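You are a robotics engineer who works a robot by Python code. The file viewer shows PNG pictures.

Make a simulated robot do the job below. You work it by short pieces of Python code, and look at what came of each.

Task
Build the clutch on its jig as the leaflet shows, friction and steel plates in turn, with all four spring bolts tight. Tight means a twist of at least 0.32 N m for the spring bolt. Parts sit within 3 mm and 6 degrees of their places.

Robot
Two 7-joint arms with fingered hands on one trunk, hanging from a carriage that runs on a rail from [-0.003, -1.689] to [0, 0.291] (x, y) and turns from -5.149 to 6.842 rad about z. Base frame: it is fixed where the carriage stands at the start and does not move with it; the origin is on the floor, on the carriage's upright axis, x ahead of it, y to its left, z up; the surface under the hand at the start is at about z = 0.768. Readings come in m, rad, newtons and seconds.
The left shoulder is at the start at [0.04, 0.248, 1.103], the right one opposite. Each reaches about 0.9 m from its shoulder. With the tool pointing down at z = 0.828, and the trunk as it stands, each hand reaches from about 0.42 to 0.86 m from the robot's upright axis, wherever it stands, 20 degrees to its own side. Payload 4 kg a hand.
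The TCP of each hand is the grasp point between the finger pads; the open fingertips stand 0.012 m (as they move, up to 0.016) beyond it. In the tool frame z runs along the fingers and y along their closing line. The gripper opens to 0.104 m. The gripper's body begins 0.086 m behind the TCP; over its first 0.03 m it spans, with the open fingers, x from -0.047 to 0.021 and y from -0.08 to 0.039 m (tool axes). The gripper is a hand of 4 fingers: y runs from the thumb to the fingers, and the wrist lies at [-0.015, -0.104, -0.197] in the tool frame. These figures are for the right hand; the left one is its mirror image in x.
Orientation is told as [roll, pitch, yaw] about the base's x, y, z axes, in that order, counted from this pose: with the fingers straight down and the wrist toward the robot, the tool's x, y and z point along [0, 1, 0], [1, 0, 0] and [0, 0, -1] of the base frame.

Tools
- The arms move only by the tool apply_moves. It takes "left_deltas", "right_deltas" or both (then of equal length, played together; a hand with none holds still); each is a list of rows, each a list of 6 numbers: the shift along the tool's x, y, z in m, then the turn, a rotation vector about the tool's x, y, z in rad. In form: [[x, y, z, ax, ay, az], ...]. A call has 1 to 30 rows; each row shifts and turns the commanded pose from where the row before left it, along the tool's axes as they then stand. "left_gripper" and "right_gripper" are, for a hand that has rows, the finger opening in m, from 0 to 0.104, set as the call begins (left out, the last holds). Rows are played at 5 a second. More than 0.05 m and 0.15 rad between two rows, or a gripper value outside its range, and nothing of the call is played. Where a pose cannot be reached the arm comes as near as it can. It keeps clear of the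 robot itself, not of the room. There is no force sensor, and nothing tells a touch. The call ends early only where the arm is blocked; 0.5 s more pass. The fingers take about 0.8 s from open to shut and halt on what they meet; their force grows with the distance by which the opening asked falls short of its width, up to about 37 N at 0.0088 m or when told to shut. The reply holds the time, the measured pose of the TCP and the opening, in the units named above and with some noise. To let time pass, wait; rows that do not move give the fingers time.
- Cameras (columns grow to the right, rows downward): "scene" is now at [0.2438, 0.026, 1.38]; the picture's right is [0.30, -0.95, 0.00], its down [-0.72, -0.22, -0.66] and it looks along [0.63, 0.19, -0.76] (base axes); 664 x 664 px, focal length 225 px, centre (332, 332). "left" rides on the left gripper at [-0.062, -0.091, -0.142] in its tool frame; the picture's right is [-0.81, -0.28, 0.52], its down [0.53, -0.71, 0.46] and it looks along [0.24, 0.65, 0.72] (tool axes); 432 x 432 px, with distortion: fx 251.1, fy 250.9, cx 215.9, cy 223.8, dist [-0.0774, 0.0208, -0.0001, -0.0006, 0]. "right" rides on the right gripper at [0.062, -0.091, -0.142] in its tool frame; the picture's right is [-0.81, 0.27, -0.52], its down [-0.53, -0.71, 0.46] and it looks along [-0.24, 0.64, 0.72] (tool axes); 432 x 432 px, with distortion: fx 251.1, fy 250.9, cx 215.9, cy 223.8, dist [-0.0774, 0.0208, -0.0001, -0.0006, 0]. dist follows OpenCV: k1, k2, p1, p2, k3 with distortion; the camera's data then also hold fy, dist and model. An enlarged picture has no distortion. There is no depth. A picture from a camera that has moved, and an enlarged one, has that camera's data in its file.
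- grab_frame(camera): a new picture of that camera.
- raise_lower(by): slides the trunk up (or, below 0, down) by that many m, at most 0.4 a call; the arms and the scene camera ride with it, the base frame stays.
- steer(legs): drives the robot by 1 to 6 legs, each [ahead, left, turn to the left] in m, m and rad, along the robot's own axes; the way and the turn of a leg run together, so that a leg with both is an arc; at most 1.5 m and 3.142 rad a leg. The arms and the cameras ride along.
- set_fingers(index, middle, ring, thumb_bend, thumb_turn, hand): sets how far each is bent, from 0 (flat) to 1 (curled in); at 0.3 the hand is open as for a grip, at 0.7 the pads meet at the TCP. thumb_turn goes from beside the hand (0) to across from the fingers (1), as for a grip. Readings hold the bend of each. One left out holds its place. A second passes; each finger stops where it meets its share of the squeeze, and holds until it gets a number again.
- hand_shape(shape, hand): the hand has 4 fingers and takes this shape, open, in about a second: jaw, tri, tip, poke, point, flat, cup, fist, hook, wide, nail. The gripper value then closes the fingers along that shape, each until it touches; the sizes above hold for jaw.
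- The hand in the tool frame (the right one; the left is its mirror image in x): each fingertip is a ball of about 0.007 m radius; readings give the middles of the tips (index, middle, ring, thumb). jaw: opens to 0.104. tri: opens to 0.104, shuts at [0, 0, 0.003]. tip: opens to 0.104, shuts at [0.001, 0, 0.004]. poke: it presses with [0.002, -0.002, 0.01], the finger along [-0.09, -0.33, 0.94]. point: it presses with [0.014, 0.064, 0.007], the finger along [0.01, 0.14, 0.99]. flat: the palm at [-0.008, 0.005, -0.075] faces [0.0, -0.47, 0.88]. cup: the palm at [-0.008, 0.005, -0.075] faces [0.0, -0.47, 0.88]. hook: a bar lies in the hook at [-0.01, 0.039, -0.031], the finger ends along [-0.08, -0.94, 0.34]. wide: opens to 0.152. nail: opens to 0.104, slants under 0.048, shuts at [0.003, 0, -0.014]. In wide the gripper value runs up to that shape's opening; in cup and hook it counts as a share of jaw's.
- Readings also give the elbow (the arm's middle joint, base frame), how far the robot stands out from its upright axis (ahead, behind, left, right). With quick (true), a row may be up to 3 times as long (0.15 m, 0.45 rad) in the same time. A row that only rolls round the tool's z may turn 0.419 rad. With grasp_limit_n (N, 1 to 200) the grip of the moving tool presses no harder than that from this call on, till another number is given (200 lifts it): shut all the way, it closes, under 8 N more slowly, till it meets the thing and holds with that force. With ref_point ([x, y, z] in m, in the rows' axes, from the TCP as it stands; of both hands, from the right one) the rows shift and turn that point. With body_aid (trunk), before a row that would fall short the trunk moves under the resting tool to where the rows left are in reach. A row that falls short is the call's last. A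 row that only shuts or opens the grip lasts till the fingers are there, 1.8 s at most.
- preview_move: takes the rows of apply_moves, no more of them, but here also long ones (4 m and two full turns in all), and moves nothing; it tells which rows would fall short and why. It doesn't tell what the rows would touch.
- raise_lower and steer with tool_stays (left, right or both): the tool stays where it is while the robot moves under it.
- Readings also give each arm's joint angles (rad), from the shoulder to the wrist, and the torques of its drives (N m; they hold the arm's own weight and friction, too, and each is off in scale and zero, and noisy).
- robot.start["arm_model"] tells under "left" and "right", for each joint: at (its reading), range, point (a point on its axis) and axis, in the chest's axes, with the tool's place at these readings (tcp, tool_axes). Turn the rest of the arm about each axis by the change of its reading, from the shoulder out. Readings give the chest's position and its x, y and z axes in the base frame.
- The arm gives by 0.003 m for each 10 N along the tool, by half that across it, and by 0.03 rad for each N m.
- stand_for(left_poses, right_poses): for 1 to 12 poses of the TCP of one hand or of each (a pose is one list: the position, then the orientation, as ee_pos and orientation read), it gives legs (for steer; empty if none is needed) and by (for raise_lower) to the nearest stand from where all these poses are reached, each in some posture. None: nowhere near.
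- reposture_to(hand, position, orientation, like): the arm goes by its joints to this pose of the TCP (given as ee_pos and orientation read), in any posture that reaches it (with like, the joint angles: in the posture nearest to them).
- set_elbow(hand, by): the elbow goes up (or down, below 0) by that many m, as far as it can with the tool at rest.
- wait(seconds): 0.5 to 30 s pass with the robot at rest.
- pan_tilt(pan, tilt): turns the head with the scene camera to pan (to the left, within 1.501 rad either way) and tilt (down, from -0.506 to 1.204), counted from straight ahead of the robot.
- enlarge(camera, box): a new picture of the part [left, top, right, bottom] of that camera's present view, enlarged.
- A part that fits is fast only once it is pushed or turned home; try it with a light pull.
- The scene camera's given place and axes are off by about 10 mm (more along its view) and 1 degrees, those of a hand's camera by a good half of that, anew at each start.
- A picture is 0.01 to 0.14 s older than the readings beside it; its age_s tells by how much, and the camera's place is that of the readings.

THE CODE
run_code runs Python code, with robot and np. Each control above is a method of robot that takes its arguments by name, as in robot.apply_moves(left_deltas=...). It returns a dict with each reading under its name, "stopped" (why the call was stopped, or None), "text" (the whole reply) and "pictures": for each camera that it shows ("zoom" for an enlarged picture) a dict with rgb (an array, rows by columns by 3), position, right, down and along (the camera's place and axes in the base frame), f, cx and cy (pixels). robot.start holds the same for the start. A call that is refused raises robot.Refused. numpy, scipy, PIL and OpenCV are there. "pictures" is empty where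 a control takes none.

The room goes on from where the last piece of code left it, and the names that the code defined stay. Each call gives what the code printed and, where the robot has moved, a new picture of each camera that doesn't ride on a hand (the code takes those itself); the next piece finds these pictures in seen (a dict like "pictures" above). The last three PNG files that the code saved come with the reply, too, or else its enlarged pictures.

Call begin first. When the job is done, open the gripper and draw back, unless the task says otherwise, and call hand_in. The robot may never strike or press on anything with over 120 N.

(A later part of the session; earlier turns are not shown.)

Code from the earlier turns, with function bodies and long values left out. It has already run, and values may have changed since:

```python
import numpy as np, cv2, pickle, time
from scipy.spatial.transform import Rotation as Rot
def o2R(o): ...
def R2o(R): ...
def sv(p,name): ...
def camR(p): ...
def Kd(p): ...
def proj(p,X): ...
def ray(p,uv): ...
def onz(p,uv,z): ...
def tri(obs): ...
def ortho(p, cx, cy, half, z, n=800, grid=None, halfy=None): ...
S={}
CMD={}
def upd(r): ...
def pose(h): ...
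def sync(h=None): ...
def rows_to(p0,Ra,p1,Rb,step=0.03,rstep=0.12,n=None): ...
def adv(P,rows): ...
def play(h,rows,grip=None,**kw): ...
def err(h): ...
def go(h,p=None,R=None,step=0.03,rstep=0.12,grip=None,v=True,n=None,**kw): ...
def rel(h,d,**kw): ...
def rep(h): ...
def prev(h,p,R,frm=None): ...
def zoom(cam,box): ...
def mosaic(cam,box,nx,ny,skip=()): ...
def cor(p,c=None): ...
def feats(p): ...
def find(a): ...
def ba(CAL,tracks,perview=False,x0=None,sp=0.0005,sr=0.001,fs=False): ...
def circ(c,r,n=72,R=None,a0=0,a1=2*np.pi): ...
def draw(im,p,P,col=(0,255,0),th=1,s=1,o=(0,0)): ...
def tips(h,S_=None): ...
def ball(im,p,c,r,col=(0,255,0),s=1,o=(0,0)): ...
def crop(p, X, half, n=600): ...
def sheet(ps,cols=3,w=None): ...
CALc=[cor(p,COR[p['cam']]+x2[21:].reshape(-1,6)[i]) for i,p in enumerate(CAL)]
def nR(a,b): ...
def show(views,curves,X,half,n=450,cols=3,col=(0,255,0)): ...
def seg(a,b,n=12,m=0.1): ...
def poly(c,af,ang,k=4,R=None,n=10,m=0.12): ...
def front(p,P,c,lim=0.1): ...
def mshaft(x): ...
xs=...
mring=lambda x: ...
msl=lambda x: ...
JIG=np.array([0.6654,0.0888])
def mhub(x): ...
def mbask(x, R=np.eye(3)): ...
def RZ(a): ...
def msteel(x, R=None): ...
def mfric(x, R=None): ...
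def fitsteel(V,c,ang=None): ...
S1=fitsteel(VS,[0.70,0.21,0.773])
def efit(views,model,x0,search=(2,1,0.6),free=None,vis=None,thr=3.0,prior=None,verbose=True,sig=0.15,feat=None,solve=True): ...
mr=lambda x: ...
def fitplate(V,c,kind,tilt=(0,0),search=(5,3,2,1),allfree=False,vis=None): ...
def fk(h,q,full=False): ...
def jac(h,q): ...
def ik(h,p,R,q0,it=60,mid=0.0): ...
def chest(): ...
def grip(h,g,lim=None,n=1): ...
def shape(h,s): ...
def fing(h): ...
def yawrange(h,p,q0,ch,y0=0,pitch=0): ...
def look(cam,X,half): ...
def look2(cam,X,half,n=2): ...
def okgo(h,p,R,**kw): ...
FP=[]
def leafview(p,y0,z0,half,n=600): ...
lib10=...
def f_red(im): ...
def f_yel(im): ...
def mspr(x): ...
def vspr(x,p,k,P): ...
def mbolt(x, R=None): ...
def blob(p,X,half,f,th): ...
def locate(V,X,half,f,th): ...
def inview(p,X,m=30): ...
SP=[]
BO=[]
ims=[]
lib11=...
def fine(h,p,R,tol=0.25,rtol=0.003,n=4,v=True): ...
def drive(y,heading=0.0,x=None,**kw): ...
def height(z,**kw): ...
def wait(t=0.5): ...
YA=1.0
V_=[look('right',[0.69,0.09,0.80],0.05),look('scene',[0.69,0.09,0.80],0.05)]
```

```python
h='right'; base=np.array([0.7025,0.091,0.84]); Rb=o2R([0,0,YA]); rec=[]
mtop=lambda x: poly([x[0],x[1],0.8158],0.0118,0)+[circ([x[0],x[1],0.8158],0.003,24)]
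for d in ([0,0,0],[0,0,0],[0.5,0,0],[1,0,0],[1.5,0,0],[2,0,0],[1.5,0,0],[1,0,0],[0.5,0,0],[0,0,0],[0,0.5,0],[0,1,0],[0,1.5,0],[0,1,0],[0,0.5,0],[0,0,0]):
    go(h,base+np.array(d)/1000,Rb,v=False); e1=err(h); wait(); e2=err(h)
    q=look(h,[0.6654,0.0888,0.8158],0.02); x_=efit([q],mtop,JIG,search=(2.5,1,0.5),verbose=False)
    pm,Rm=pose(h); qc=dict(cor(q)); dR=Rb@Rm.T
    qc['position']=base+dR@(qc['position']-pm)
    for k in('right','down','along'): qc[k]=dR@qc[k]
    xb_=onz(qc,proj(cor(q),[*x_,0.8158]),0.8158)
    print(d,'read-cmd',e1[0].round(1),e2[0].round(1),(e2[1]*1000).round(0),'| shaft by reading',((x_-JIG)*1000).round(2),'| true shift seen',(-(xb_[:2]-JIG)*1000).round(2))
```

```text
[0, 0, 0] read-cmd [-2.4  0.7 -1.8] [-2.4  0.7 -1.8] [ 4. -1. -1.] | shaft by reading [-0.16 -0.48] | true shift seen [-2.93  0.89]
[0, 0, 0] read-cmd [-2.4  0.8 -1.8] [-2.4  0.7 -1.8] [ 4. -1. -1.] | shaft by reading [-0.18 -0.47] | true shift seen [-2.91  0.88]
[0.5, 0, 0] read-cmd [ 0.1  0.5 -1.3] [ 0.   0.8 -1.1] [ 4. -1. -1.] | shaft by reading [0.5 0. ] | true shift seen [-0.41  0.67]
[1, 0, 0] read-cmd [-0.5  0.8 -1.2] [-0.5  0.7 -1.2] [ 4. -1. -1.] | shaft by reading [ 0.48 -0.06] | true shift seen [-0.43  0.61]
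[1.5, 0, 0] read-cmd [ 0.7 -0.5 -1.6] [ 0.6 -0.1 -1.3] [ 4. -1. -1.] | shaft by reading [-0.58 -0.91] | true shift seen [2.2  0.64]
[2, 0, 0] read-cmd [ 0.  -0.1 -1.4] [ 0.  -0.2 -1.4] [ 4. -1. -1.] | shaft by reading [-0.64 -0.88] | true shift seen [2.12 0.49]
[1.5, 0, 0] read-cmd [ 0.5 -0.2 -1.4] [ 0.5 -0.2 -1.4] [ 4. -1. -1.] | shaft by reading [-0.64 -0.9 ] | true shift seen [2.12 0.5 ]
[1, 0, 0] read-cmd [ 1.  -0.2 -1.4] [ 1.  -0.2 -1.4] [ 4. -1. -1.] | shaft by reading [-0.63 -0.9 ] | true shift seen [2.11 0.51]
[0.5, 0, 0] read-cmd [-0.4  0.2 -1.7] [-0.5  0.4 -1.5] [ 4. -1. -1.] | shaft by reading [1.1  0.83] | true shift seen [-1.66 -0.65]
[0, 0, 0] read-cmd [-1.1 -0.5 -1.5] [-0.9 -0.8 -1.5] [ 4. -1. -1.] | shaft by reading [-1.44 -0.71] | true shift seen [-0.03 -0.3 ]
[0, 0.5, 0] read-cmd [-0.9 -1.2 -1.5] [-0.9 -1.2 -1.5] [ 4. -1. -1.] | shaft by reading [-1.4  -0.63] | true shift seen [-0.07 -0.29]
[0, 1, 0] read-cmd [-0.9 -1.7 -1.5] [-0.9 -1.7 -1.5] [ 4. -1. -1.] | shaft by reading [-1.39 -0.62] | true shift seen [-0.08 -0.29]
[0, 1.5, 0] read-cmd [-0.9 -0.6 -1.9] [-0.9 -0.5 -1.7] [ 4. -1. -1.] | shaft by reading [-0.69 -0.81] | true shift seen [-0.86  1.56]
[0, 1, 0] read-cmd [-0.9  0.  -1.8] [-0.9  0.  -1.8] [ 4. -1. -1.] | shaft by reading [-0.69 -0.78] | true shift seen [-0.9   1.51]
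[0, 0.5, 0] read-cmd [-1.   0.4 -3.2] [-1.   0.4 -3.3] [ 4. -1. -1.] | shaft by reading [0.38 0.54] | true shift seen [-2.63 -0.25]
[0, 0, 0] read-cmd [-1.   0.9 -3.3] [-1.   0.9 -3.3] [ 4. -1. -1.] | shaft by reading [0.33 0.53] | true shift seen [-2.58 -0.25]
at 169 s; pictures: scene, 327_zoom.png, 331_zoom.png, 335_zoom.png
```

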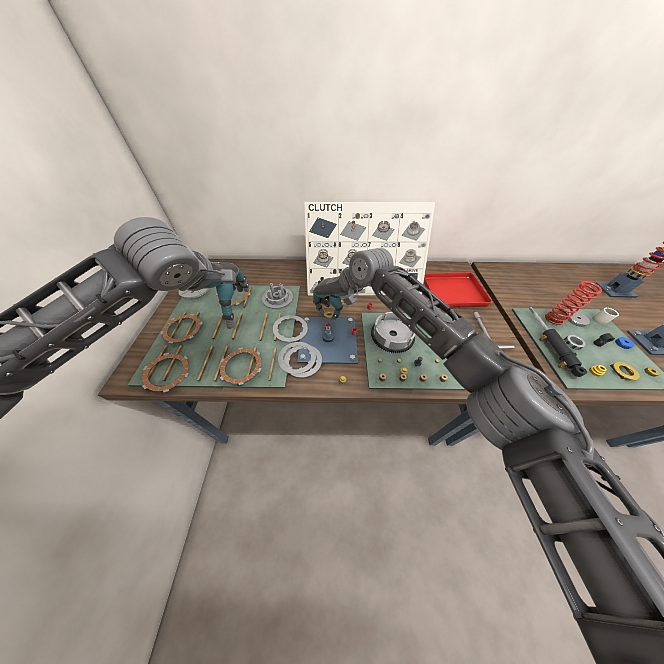

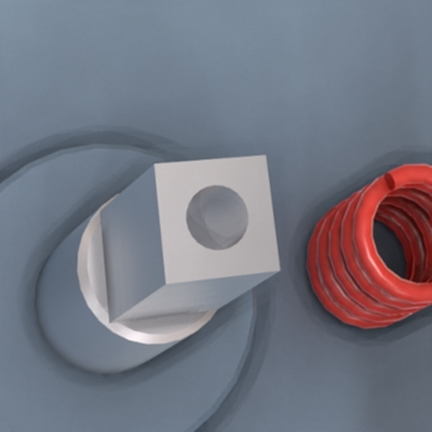

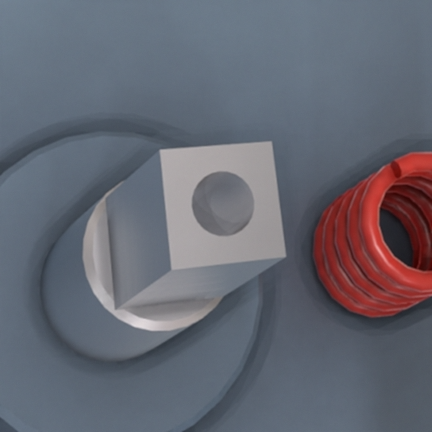

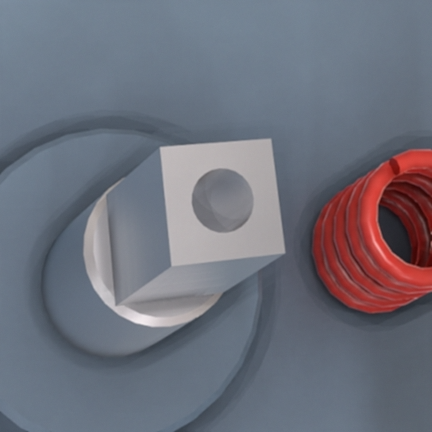

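```python
def meas(tag):
    e2=err(h)
    q=look(h,[0.6654,0.0888,0.8158],0.02); x_=efit([q],mtop,JIG,search=(2.5,1,0.5),verbose=False)
    pm,Rm=pose(h); qc=dict(cor(q)); dR=CMD[h][1]@Rm.T
    qc['position']=CMD[h][0]+dR@(qc['position']-pm)
    for k in('right','down','along'): qc[k]=dR@qc[k]
    xb_=onz(qc,proj(cor(q),[*x_,0.8158]),0.8158)
    print(tag,'read-cmd',e2[0].round(1),(e2[1]*1000).round(0),'| shaft by reading',((x_-JIG)*1000).round(2),'| true-cmd',(-(xb_[:2]-JIG)*1000).round(2))
for i in range(5):
    go(h,base+[0,0,0.01],Rb,v=False); go(h,base,Rb,v=False); wait(); meas('down fast')
for i in range(5):
    go(h,base+[0,0,0.01],Rb,v=False); go(h,base,Rb,v=False,step=0.001); wait(); meas('down slow')
for i in range(3):
    c0=S['chest position'][2]; upd(robot.raise_lower(by=0.01)); wait(); CMD[h]=(CMD[h][0]+[0,0,S['chest position'][2]-c0],CMD[h][1]); print(S['chest position']); meas('trunk up')
    c0=S['chest position'][2]; upd(robot.raise_lower(by=-0.01)); wait(); CMD[h]=(CMD[h][0]+[0,0,S['chest position'][2]-c0],CMD[h][1]); print(S['chest position']); meas('trunk dn')
```

```text
down fast read-cmd [-0.3  0.2 -1.3] [ 4. -1. -1.] | shaft by reading [0.32 0.52] | true-cmd [-1.11 -0.49]
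down fast read-cmd [ 0.3  1.2 -1.4] [ 4. -1. -1.] | shaft by reading [0.34 0.4 ] | true-cmd [-0.56  0.61]
down fast read-cmd [-0.4  0.3 -1.8] [ 4. -1. -1.] | shaft by reading [0.33 0.5 ] | true-cmd [-1.41 -0.48]
down fast read-cmd [-1.3  0.4 -0.8] [ 4. -1. -1.] | shaft by reading [0.38 0.51] | true-cmd [-1.98 -0.18]
down fast read-cmd [-1.9  0.5 -1.1] [ 4. -1. -1.] | shaft by reading [0.29 0.49] | true-cmd [-2.61 -0.12]
down slow read-cmd [-0.6  0.4 -1.2] [ 4. -1. -1.] | shaft by reading [0.41 0.48] | true-cmd [-1.46 -0.24]
down slow read-cmd [-0.9 -0.3 -0.8] [ 4. -1. -1.] | shaft by reading [0.35 0.46] | true-cmd [-1.54 -0.82]
down slow read-cmd [-0.6 -0.4 -0.8] [ 4. -1. -1.] | shaft by reading [0.4  0.51] | true-cmd [-1.29 -0.97]
down slow read-cmd [-1.4  2.   0.3] [ 4. -1. -1.] | shaft by reading [0.4  0.54] | true-cmd [-1.68  1.65]
down slow read-cmd [-0.5  1.  -2.2] [ 4. -1. -1.] | shaft by reading [0.39 0.52] | true-cmd [-1.73  0.1 ]
[0.0007, 0.0817, 1.0696]
trunk up read-cmd [-1.2  0.5 -3.4] [ 4. -1. -1.] | shaft by reading [-0.54  1.15] | true-cmd [-1.86 -1.21]
[0.0007, 0.0805, 1.0576]
trunk dn read-cmd [-0.4  0.1 -0.8] [ 4. -1. -1.] | shaft by reading [-1.47  0.53] | true-cmd [ 0.77 -0.49]
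[-0.0005, 0.0798, 1.0669]
trunk up read-cmd [ 0.2 -0.5 -0.9] [ 4. -1. -1.] | shaft by reading [-0.55 -1.52] | true-cmd [0.45 0.99]
[0.0005, 0.0815, 1.0576]
trunk dn read-cmd [-0.4 -1.  -1.8] [ 4. -1. -1.] | shaft by reading [-1.23  0.09] | true-cmd [ 0.14 -1.38]
[-0.0001, 0.08, 1.0704]
trunk up read-cmd [-1.7 -0.2 -4.4] [ 4. -1. -1.] | shaft by reading [-0.12 -0.92] | true-cmd [-3.15 -0.04]
[0.001, 0.0814, 1.059]
trunk dn read-cmd [-1.7 -0.7 -1.3] [ 4. -1. -1.] | shaft by reading [0.12 0.7 ] | true-cmd [-2.3  -1.57]
at 210 s; pictures: scene, 402_zoom.png, 406_zoom.png, 410_zoom.png
```

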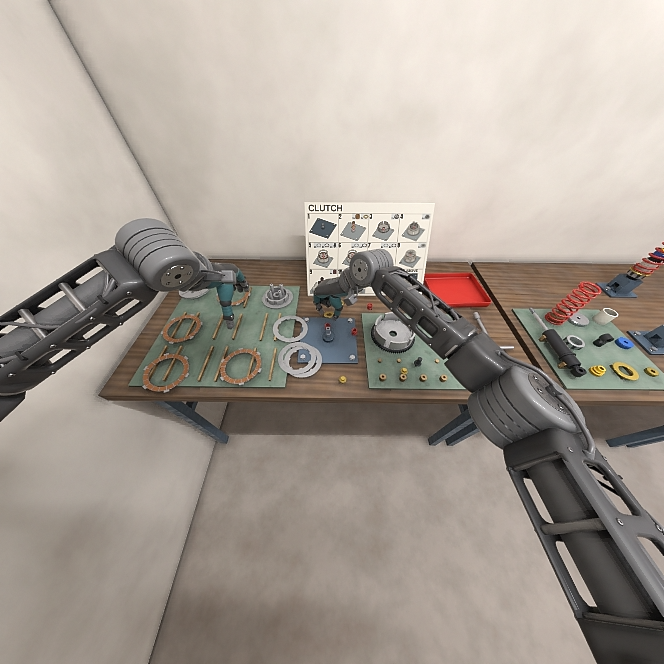

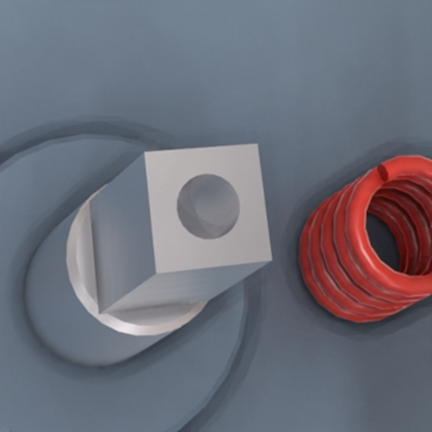

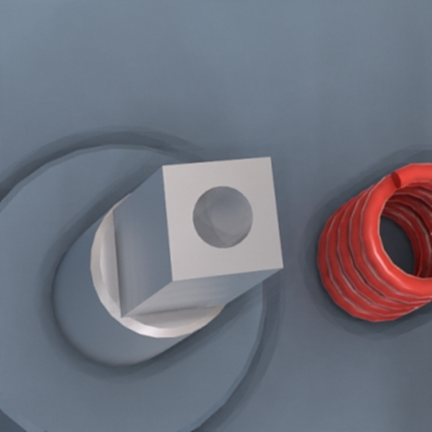

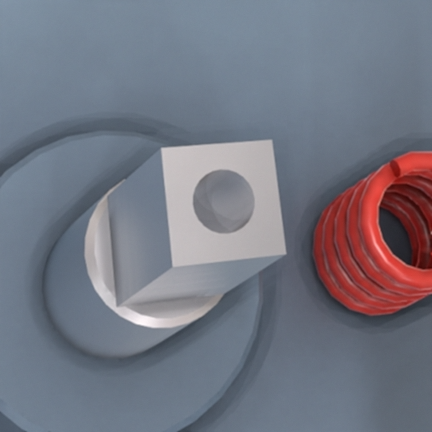

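```python
sync(); h='right'
go(h,[0.7025,0.091,0.815],[0,0,YA],step=0.015)
go(h,[0.7025,0.091,0.7855],[0,0,YA],step=0.008); wait()
a=look(h,[0.7025,0.091,0.78],0.035)
r=grip(h,0.0,lim=5); fing(h); print(r['time_s']); wait(); fing(h)
b=look(h,[0.7025,0.091,0.78],0.035)
rel(h,[0,0,0.05],step=0.008); wait(); fing(h)
p_,R_=pose(h); V_=[look(h,p_,0.03),look('scene',p_,0.04)]
sv(sheet([crop(a,[0.7025,0.091,0.78],0.035,500),crop(b,[0.7025,0.091,0.78],0.035,500)]+[crop(v,p_,0.03,500) for v in V_],2),'a.png')
```

```text
right p [0.7024 0.0924 0.8134] o [-0.005  0.005  0.999] err mm [-0.1  1.4 -1.6] rad [-0.007 -0.002 -0.001] gap 0.0278
right p [0.7032 0.0907 0.7835] o [-0.003  0.005  0.999] err mm [ 0.7 -0.3 -2. ] rad [-0.006  0.    -0.001] gap 0.0278
right tip gap 0.0105 bend [0.65, 0.96, 0.98, 0.65, 1.0] tips mm [[1.5, 11.9, 3.9], [-9.7, -3.9, -50.4], [-25.1, -7.4, -59.7], [-0.1, -15.8, 2.6]]
216.5
right tip gap 0.0091 bend [0.64, 0.97, 0.99, 0.65, 1.0] tips mm [[0.5, 11.6, 5.2], [-8.6, -4.7, -54.1], [-24.6, -5.9, -61.2], [-0.1, -15.8, 2.6]]
right p [0.7029 0.091  0.8338] o [-0.005  0.005  0.999] err mm [ 0.4 -0.  -1.7] rad [-0.007 -0.002 -0.001] gap 0.0092
right tip gap 0.0092 bend [0.64, 0.97, 0.99, 0.65, 1.0] tips mm [[0.5, 11.6, 5.2], [-8.6, -4.7, -54.1], [-24.6, -5.9, -61.2], [-0.1, -15.8, 2.6]]
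at 220 s; pictures: scene, a.png
```

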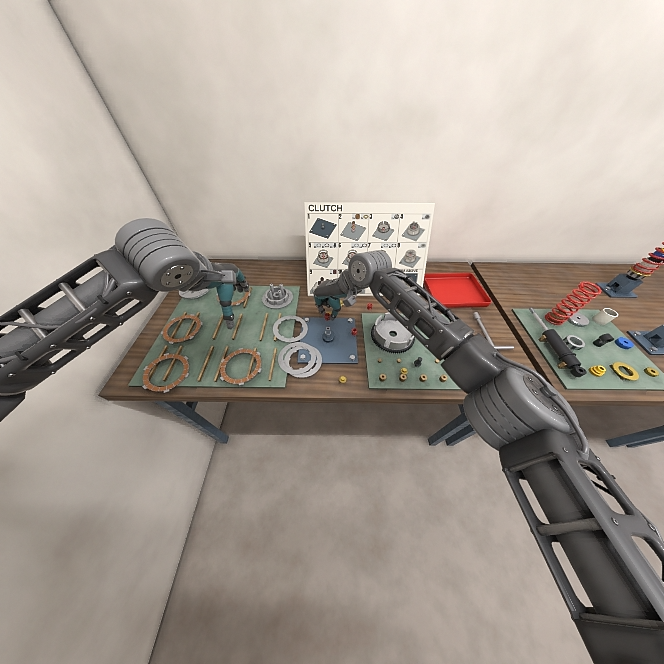

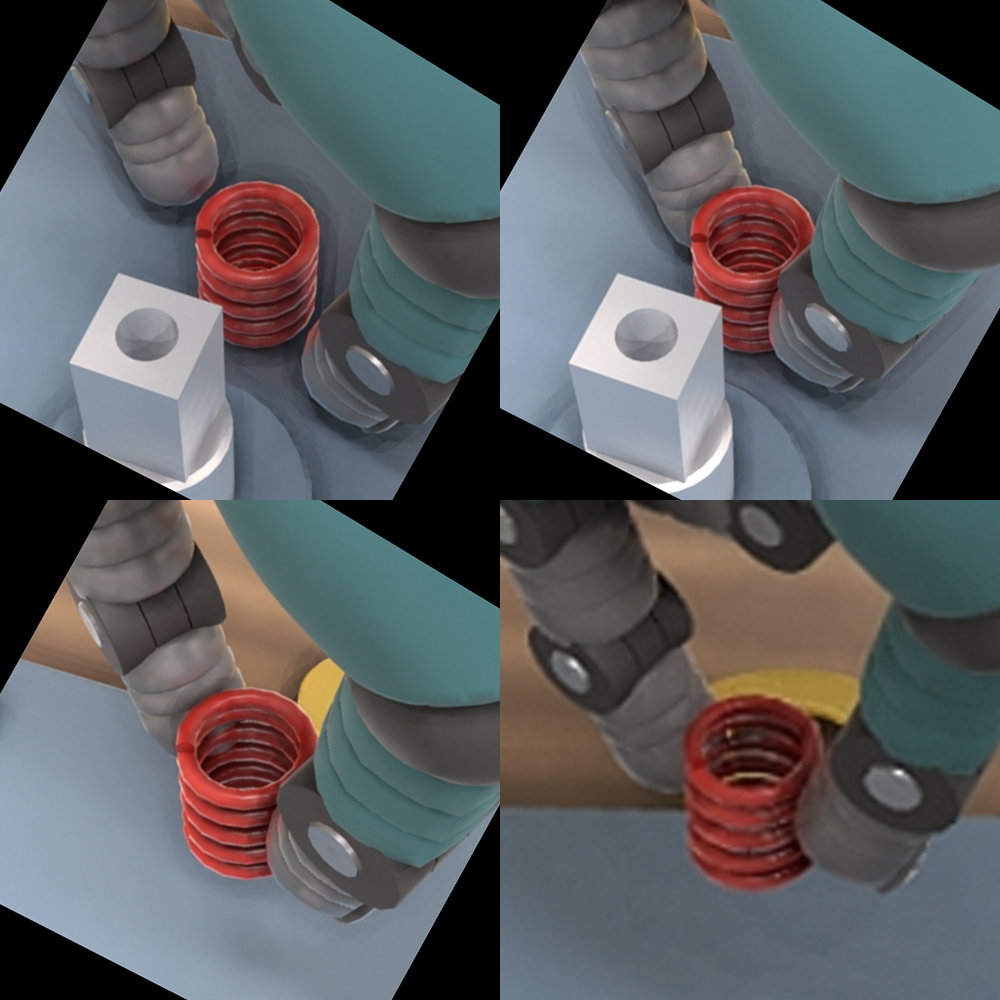

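```python
lib12=r'''
NAV={'left':0,'right':0}
def sync(h=None):
    for k in ([h] if h else ['left','right']): CMD[k]=pose(k); NAV[k]=1
def avg(h):
    # free air only: pull my copy of the commanded pose toward the readings
    NAV[h]+=1; g=max(1/NAV[h],0.2); e,er=err(h)
    CMD[h]=(CMD[h][0]+g*e/1000,Rot.from_rotvec(g*er).as_matrix()@CMD[h][1])
def air(h,p=None,R=None,**kw):
    r=okgo(h,CMD[h][0] if p is None else p,R,**kw)
    if not r['stopped']: avg(h)
    return r
def totool(h,X,R=None,S_=None):
    S_=S_ or S; p=np.array(S_[h+'_ee_pos']); Rt=o2R(S_[h+'_orientation'])
    return (Rt.T@(np.array(X)-p), None if R is None else Rt.T@R)
def tcp_for(inh,X,Rt): return np.array(X)-Rt@inh
'''
open('lib12.py','w').write(lib12); exec(lib12); NAV['right']=1; avg(h)
x_=efit(V_,mspr,[p_[0]-0.001,p_[1]-0.0015,p_[2]+0.004,0,0,0.0082,0.019],vis=vspr,feat=f_red,free=[0,1,2,3,4],search=(2,1,0.6))
sv(show(V_,mspr(x_),p_,0.03,500),'a.png')
inh,Rin=totool(h,np.array(x_[:3])-nR(x_[3],x_[4])[:,2]*0.0195,nR(x_[3],x_[4])); print(inh*1000,Rin)
air(h,[0.66,0.03,0.87],[0,0,0.7]); air(h,[0.52,0.0,0.83],[0,0,0.0]); air(h,[0.52,0.0,0.795],[0,0,0.0])
Rt=o2R([0,0,0]); pt=tcp_for(inh,[0.52,0,0.760],Rt); print(pt)
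go(h,pt+[0,0,0.004],Rt,step=0.005); wait()
V_=[look(h,pt,0.03),look('scene',pt,0.04)]
sv(show(V_,[],pt,0.03,500),'b.png')
```

```text
fit [ 0.7025  0.0914  0.8355 -0.0219  0.0067  0.0082  0.019 ] n 86 med mm 0.154 inl 0.77
[ 0.2456  0.0012 17.2524] [[-0.8409  0.5412  0.0013]
 [ 0.5411  0.8408  0.017 ]
 [ 0.0082  0.015  -0.9999]]
right p [0.6622 0.0302 0.868 ] o [-0.003  0.002  0.699] err mm [ 2.2  0.2 -2. ] rad [-0.004 -0.    -0.001] gap 0.0088
right p [0.5206 0.0013 0.8314] o [-0.003  0.001  0.   ] err mm [0.6 1.3 1.4] rad [-0.003  0.001  0.   ] gap 0.0083
right p [0.5206 0.002  0.7943] o [-0.005  0.005 -0.002] err mm [ 0.6  2.  -0.7] rad [-0.005  0.005 -0.002] gap 0.0085
[ 0.52   -0.0002  0.7773]
right p [0.5204 0.0006 0.7805] o [-0.005  0.005  0.   ] err mm [ 0.4  0.8 -0.8] rad [-0.005  0.005  0.   ] gap 0.0085
at 228 s; pictures: scene, a.png, b.png
```

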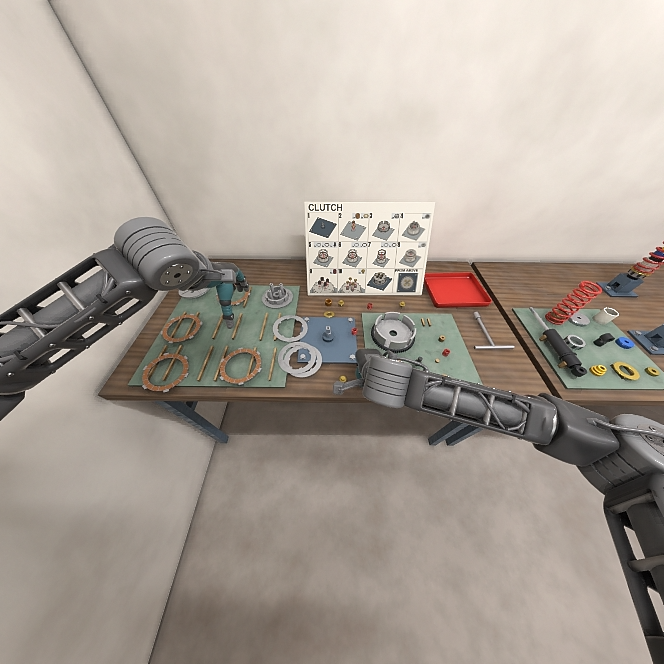

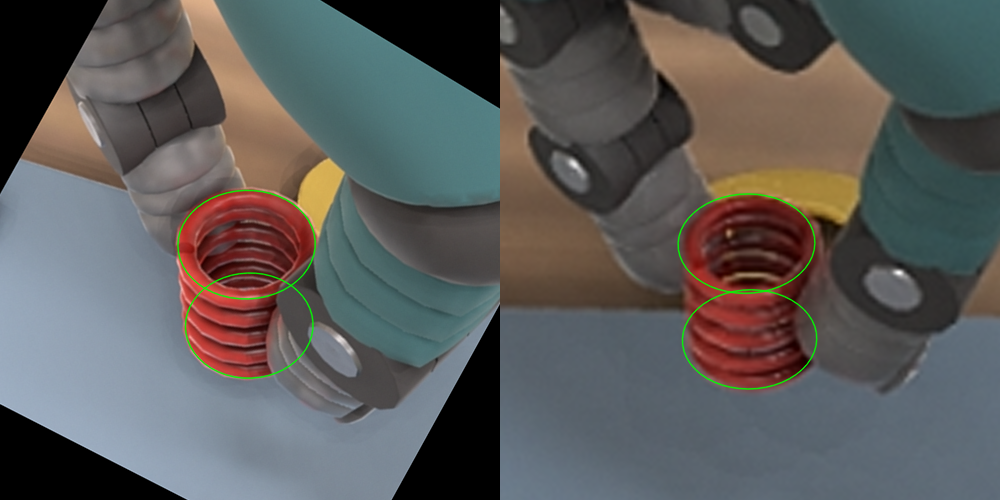

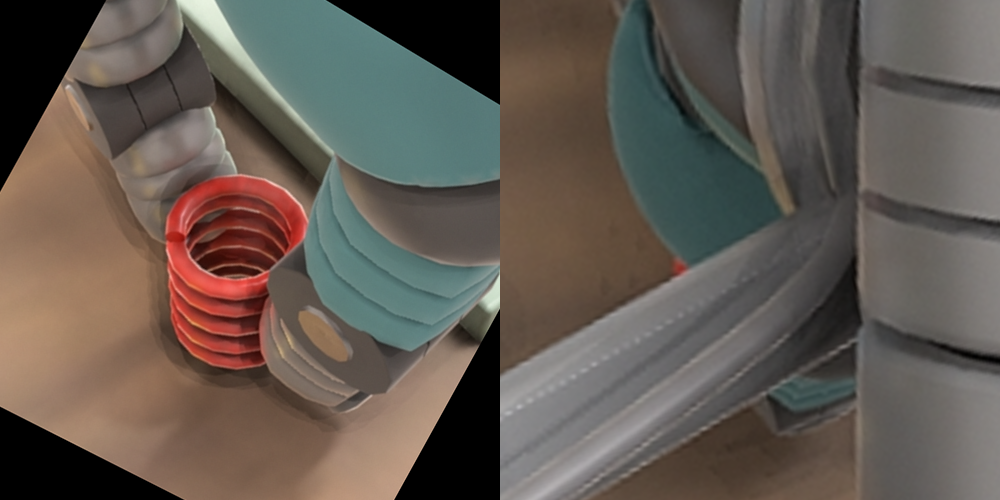

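```python
go(h,pt+[0,0,-0.0003],Rt,step=0.003); wait()
grip(h,0.03,n=2); fing(h)
rel(h,[0,0,0.05],step=0.015); wait()
a=look(h,[0.52,0,0.77],0.04)
xb_=SP[1]; 
air(h,[0.60,0.0,0.87],[0,0,0.0]); air(h,[xb_[0],xb_[1],0.83],[0,0,0.0]); air(h,[xb_[0],xb_[1],0.80],[0,0,0.0],step=0.015)
go(h,[xb_[0],xb_[1],0.7845],step=0.008); wait()
b=look(h,[xb_[0],xb_[1],0.78],0.035)
grip(h,0.0,lim=5); wait(); fing(h)
rel(h,[0,0,0.04],step=0.008); wait(); fing(h)
p_,R_=pose(h); c=look(h,p_,0.03)
sv(sheet([crop(a,[0.52,0,0.77],0.04,500),crop(b,[xb_[0],xb_[1],0.78],0.035,500),crop(c,p_,0.03,500)]),'a.png')
```

```text
right p [0.5219 0.0005 0.7763] o [-0.003  0.005  0.   ] err mm [ 1.9  0.7 -0.7] rad [-0.003  0.005  0.   ] gap 0.0085
right tip gap 0.0304 bend [0.57, 0.93, 0.95, 0.59, 1.0] tips mm [[0.4, 22.7, 3.2], [-8.3, -3.7, -47.4], [-24.4, -7.9, -56.1], [-0.4, -22.6, 2.6]]
right p [ 0.5196 -0.0009  0.8274] o [-0.003  0.003  0.   ] err mm [-0.4 -0.7  0.4] rad [-0.003  0.003  0.   ] gap 0.0305
right p [ 0.6004 -0.0005  0.8721] o [-0.003  0.005  0.   ] err mm [ 0.4 -0.5  2.1] rad [-0.003  0.005  0.   ] gap 0.0305
right p [0.6845 0.0065 0.8302] o [0.004 0.    0.   ] err mm [-0.1 -0.5  0.2] rad [ 0.004  0.    -0.   ] gap 0.0305
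right p [0.6853 0.0066 0.7984] o [ 0.004 -0.002  0.   ] err mm [ 0.7 -0.4 -1.6] rad [ 0.004 -0.002  0.   ] gap 0.0305
right p [0.6845 0.0066 0.7843] o [0.004 0.    0.   ] err mm [-0.1 -0.4 -0.2] rad [ 0.003  0.    -0.   ] gap 0.0305
right tip gap 0.0082 bend [0.64, 0.99, 1.0, 0.66, 1.0] tips mm [[-0.2, 13.2, 4.6], [-8.1, -3.9, -56.1], [-24.9, -5.8, -62.7], [-0.1, -13.9, 2.5]]
right p [0.6847 0.0068 0.8239] o [ 0.004 -0.002  0.   ] err mm [ 0.1 -0.2 -0.6] rad [ 0.003 -0.002  0.   ] gap 0.0082
right tip gap 0.0082 bend [0.64, 1.0, 1.0, 0.66, 1.0] tips mm [[-0.2, 13.2, 4.6], [-7.1, -3.1, -57.1], [-23.9, -5.4, -63.8], [-0.1, -13.9, 2.5]]
at 244 s; pictures: scene, a.png
```

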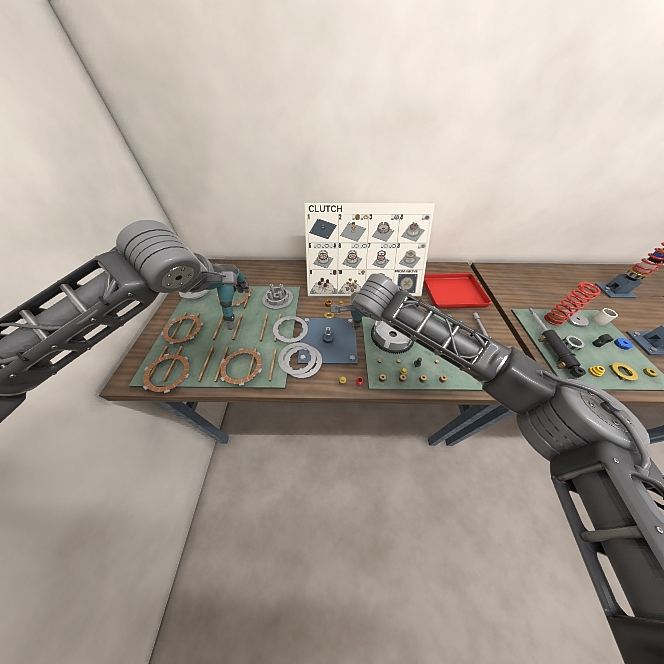

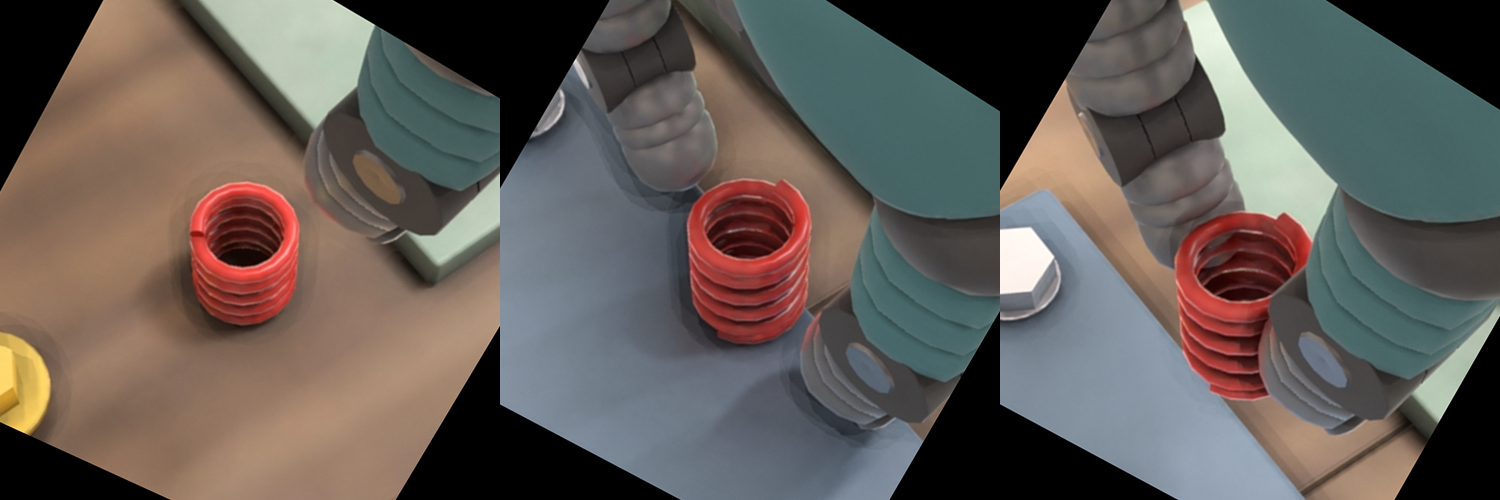

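```python
air(h,[0.66,0.0,0.87],[0,0,0.0]); air(h,[0.505,0.09,0.85],[0,0,0.0]); air(h,[0.505,0.09,0.795],[0,0,0.0])
go(h,[0.505,0.09,0.781],step=0.005); go(h,[0.505,0.09,0.7763],step=0.003); wait()
grip(h,0.03,n=2); rel(h,[0,0,0.05],step=0.015); wait()
a=look(h,[0.505,0.09,0.77],0.04)
air(h,[0.55,-0.05,0.92],[0,0.1,0.6]); wait()
b=look(h,[0.62,0.17,0.77],0.1)
sv(sheet([crop(a,[0.505,0.09,0.77],0.04,500),crop(b,[0.62,0.17,0.77],0.1,500)]),'a.png')
shape('left','nail'); grip('left',0.024,n=2); fing('left')
```

```text
right p [0.6591 0.0001 0.8707] o [ 0.004 -0.002  0.   ] err mm [-0.9  0.1  0.7] rad [ 0.004 -0.002  0.   ] gap 0.0082
right p [0.505  0.0903 0.8492] o [ 0.004 -0.002  0.   ] err mm [ 0.   0.3 -0.8] rad [ 0.004 -0.002  0.   ] gap 0.0082
right p [0.5048 0.0911 0.7947] o [-0.005 -0.001  0.   ] err mm [-0.2  1.1 -0.3] rad [-0.005 -0.001 -0.   ] gap 0.0082
right p [0.504  0.0908 0.7808] o [-0.005 -0.003  0.002] err mm [-1.   0.8 -0.2] rad [-0.004 -0.003  0.002] gap 0.0082
right p [0.5053 0.0915 0.7765] o [-0.005 -0.003  0.   ] err mm [0.3 1.5 0.2] rad [-0.004 -0.003 -0.   ] gap 0.0082
right p [0.5047 0.0895 0.8263] o [-0.004 -0.003  0.   ] err mm [-0.3 -0.5 -0. ] rad [-0.003 -0.003 -0.   ] gap 0.0278
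right p [ 0.5507 -0.0502  0.9209] o [0.004 0.098 0.605] err mm [ 0.7 -0.2  0.9] rad [0.004 0.001 0.005] gap 0.0272
left nail gap 0.0239 bend [0.71, 0.93, 0.95, 0.5, 1.0] tips mm [[-2.7, 18.9, -13.3], [9.5, -3.4, -47.7], [24.8, -7.5, -56.4], [-1.9, -20.6, -14.9]]
at 263 s; pictures: scene, a.png
```

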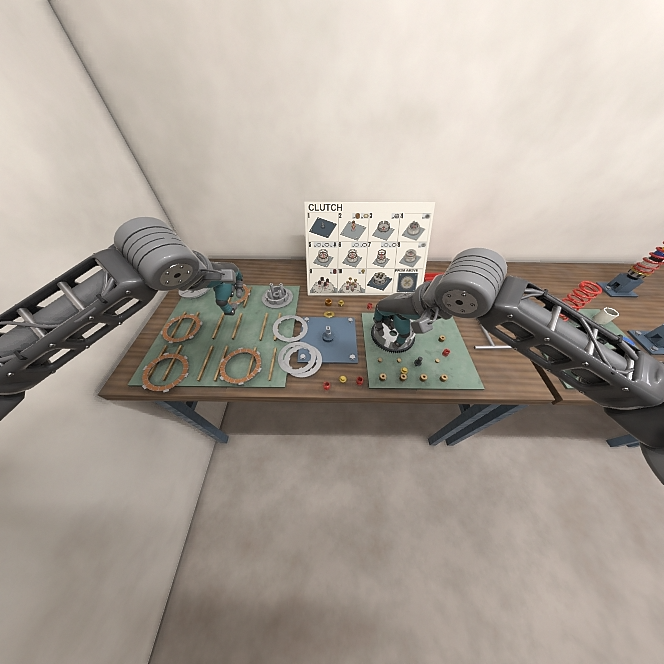

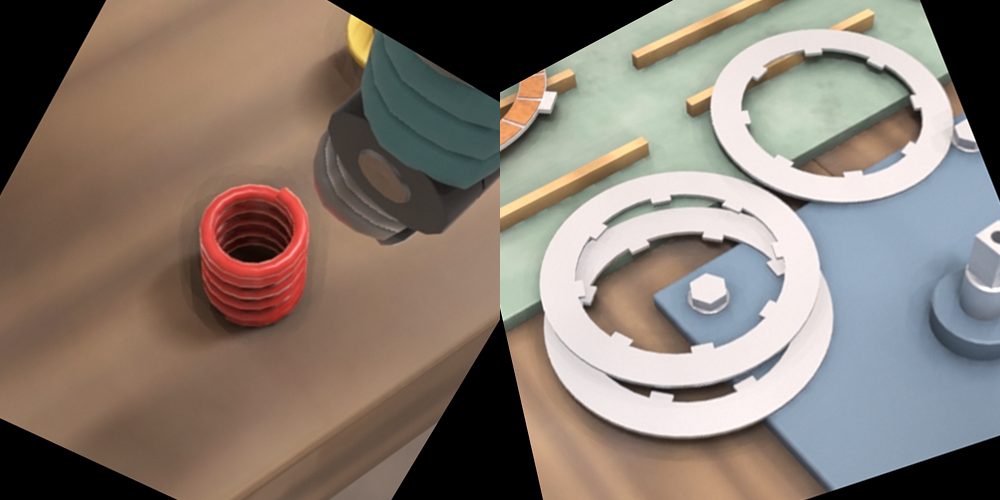

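```python
h='left'
def setf(h,**kw): return upd(robot.set_fingers(hand=h,**kw))
shape(h,'tri'); fing(h)
for b in (0.26,0.22,0.18):
    setf(h,index=b,middle=b,thumb_bend=b); print(b,end=' '); fing(h)
setf(h,thumb_bend=0.05); fing(h)
r=grip(h,0.08,lim=5); fing(h)
shape(h,'tip'); setf(h,index=0.22,thumb_bend=0.2); fing(h)
shape(h,'wide'); grip(h,0.125,n=2); fing(h); setf(h,ring=0.9); fing(h); grip(h,0.115,n=2); fing(h)
print(r['text'][:100])
```

```text
left tri gap 0.095 bend [0.31, 0.34, 0.95, 0.35, 0.98] tips mm [[-8.0, 56.4, 3.2], [8.2, 54.4, 4.4], [24.8, -7.5, -56.4], [-1.8, -58.9, 2.0]]
0.26 left fingers gap 0.1119 bend [0.26, 0.26, 0.95, 0.23, 0.97] tips mm [[-6.6, 63.9, 1.3], [11.2, 66.0, 3.2], [24.8, -7.5, -56.4], [-0.3, -63.0, -0.3]]
0.22 left fingers gap 0.119 bend [0.23, 0.22, 0.95, 0.26, 0.97] tips mm [[-7.3, 67.6, -1.3], [11.6, 72.5, 0.8], [24.8, -7.5, -56.4], [0.2, -65.8, -0.7]]
0.18 left fingers gap 0.1278 bend [0.19, 0.18, 0.95, 0.24, 0.97] tips mm [[-7.4, 72.5, -4.2], [11.1, 78.6, -1.1], [24.8, -7.5, -56.4], [0.9, -69.3, -2.2]]
left fingers gap 0.1349 bend [0.19, 0.18, 0.95, 0.07, 0.97] tips mm [[-7.4, 72.5, -4.2], [11.1, 78.6, -1.1], [24.8, -7.5, -56.4], [2.2, -76.0, -5.7]]
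left tri gap 0.0792 bend [0.39, 0.4, 0.95, 0.39, 0.99] tips mm [[-9.2, 46.8, 3.7], [8.9, 46.1, 4.4], [24.8, -7.5, -56.4], [-0.1, -47.6, 2.7]]
left fingers gap 0.1087 bend [0.28, 0.93, 0.95, 0.35, 1.0] tips mm [[-6.9, 60.1, 2.5], [8.5, -3.7, -46.8], [25.8, -7.3, -55.0], [0.7, -63.6, 0.6]]
left wide gap 0.1253 bend [0.25, 0.24, 0.23, 0.0, 1.0] tips mm [[-5.3, 68.7, -2.8], [10.9, 69.7, -3.2], [28.1, 69.4, -5.7], [-0.3, -70.7, -4.1]]
left fingers gap 0.124 bend [0.25, 0.24, 0.33, 0.0, 0.99] tips mm [[-5.8, 68.9, -4.7], [10.9, 69.7, -3.2], [33.9, 56.7, -1.9], [-0.3, -70.7, -4.1]]
left wide gap 0.1158 bend [0.31, 0.27, 0.26, 0.38, 0.98] tips mm [[-5.6, 60.6, 1.1], [11.2, 65.7, -0.5], [28.9, 64.7, -2.3], [-0.1, -60.2, -0.3]]
time_s: 268.7
left_ee_pos: [0.62, 0.3007, 0.9512]
left_orientation: [-0.004, -0.002, 0.0]
left_finge
at 276 s; pictures: scene
```

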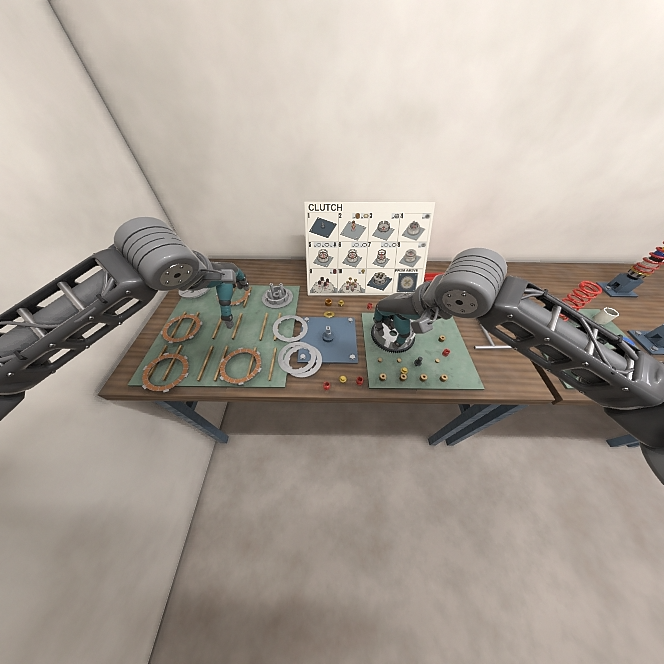

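```python
h='left'; shape(h,'tip'); grip(h,0.028,n=2); sync(h)
a=S1[5]; g=np.array([S1[0]+0.0462*np.cos(a),S1[1]+0.0462*np.sin(a),0.7803])
air(h,g+[-0.03,0.03,0.10],[0,0,a]); air(h,g+[0,0,0.05],[0,0,a]); air(h,g+[0,0,0.03]); air(h,g+[0,0,0.015]); 
go(h,g,step=0.005); wait(); fing(h)
A=[look(h,g,0.035),look('right',g,0.04)]
grip(h,0.0,lim=12); wait(); fing(h); rep(h)
B=[look(h,g,0.035),look('right',g,0.04)]
sv(sheet([crop(v,g-[0,0,0.005],0.035,500) for v in A+B],2),'a.png')
```

```text
left p [0.7145 0.2508 0.88  ] o [0.002 0.    0.299] err mm [ 1.  -2.5 -0.3] rad [0.002 0.001 0.001] gap 0.0289
left p [0.7454 0.2229 0.8329] o [ 0.004 -0.003  0.298] err mm [ 1.9 -0.4  2.6] rad [ 0.005 -0.002  0.   ] gap 0.0289
left p [0.7434 0.2244 0.8121] o [ 0.002 -0.003  0.298] err mm [-0.1  1.1  1.8] rad [ 0.001 -0.002  0.   ] gap 0.0289
left p [0.743  0.2229 0.7962] o [ 0.002 -0.003  0.298] err mm [-0.5 -0.4  0.9] rad [ 0.001 -0.001  0.   ] gap 0.0289
left p [0.7448 0.2243 0.7801] o [ 0.002 -0.003  0.298] err mm [ 1.3  1.  -0.2] rad [ 0.001 -0.001  0.   ] gap 0.0289
left tip gap 0.0289 bend [0.59, 0.93, 0.95, 0.59, 1.0] tips mm [[0.3, 21.6, 4.5], [8.9, -4.5, -46.9], [25.1, -7.8, -54.4], [-0.4, -22.1, 3.2]]
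left tip gap 0.0098 bend [0.71, 0.99, 1.0, 0.66, 1.0] tips mm [[-2.0, 5.2, 1.0], [9.2, -3.0, -56.1], [24.7, -5.3, -64.7], [-0.8, -7.9, 0.7]]
left p [0.7443 0.2237 0.7825] o [ 0.    -0.007  0.295] err mm [0.8 0.4 2.2] rad [-0.    -0.005 -0.003] gap 0.0098
at 287 s; pictures: scene, a.png
```

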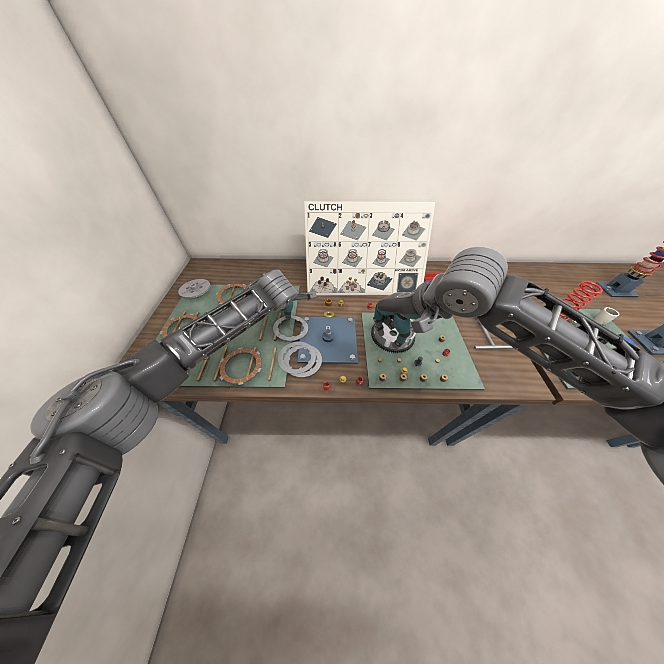

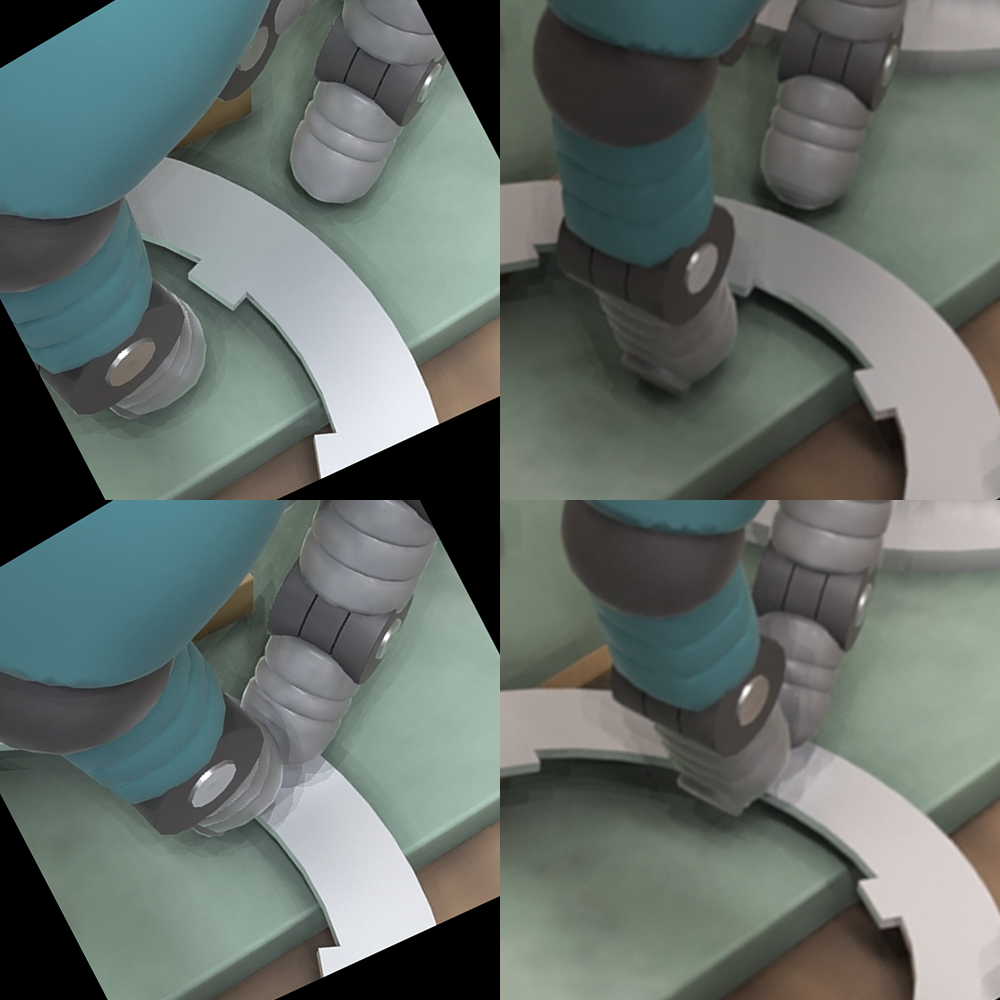

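```python
grip(h,0.028,n=2); rel(h,[0,0,0.01],step=0.005); wait(); fing(h)
QA=[crop(v,g-[0,0,0.005],0.035,500) for v in A]
Xi,res=tri([(QA[0],(335,160)),(QA[1],(312,163))]); print('index ball',Xi,res,'reported',tips(h,A[0]['S']))
Xt,res=tri([(QA[0],(200,257)),(QA[1],(238,283))]); print('tooth corner',Xt,res)
Xt,res=tri([(QA[0],(316,434)),(QA[1],(356,370))]); print('tooth corner2',Xt,res)
out=[]
for q in QA+[crop(v,g-[0,0,0.005],0.035,500) for v in B]:
    for t_ in tips(h,q['S'])[[0,3]]: ball(q['rgb'],q,t_,0.007)
    for P in msteel(S1): draw(q['rgb'],q,P,(255,0,0))
    out.append(q)
sv(sheet(out,2),'a.png')
```

```text
left p [0.7424 0.2237 0.7903] o [ 0.004 -0.004  0.296] err mm [-1.1  0.4  0. ] rad [ 0.003 -0.001 -0.002] gap 0.0291
left tip gap 0.0291 bend [0.59, 0.93, 0.95, 0.59, 1.0] tips mm [[0.0, 20.7, 3.1], [8.8, -4.1, -46.9], [25.2, -7.2, -56.2], [0.0, -22.3, 3.0]]
index ball [0.7612 0.2272 0.7789] [0.0335 0.0335] reported [[0.7654 0.2308 0.7755]
 [0.7378 0.2313 0.8268]
 [0.7299 0.2458 0.8343]
 [0.7238 0.2173 0.7766]]
tooth corner [0.7384 0.2242 0.7735] [2.834 2.834]
tooth corner2 [0.7341 0.1952 0.7745] [0.1807 0.1807]
at 290 s; pictures: scene, a.png
```

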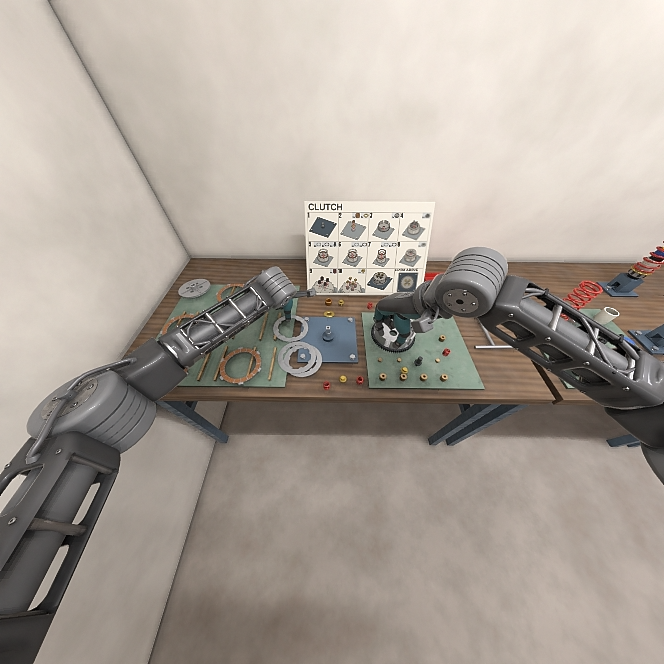

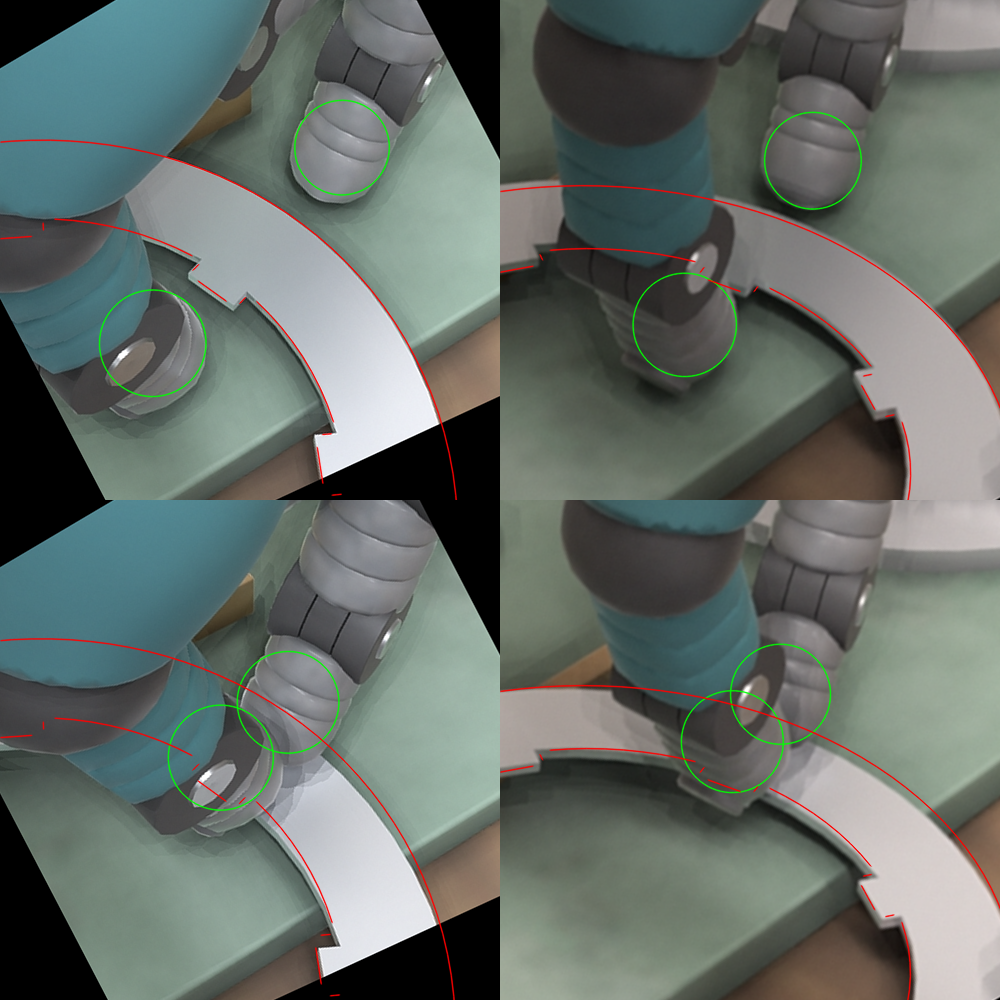

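```python
out=[]
for k in (3,4,2,1):
    q=FP[k]; T=tips('left',q['S']); 
    out.append(crop(q,(T[0]+T[3])/2 if k!=1 else T[3],0.036 if k!=1 else 0.02,600))
sv(sheet(out,2),'a.png')
air(h,g+[-0.02,0.04,0.08]); wait()
V_=[look2(h,S1[:3],0.07),look('right',S1[:3],0.07),look('scene',S1[:3],0.07)]
S1=efit(V_,msteel,S1,search=(2.5,1.5,0.7),free=range(6))
sv(show(V_,msteel(S1),S1[:3],0.07,500),'b.png')
```

```text
left p [0.7241 0.2634 0.8606] o [ 0.002 -0.004  0.296] err mm [0.6 0.1 0.3] rad [ 0.001 -0.002 -0.002] gap 0.0291
fit [0.697  0.2071 0.7754 0.0731 0.0014 0.3165 0.0546 0.0408 0.0378 0.0041] n 739 med mm 0.217 inl 0.64
at 291 s; pictures: scene, a.png, b.png
```

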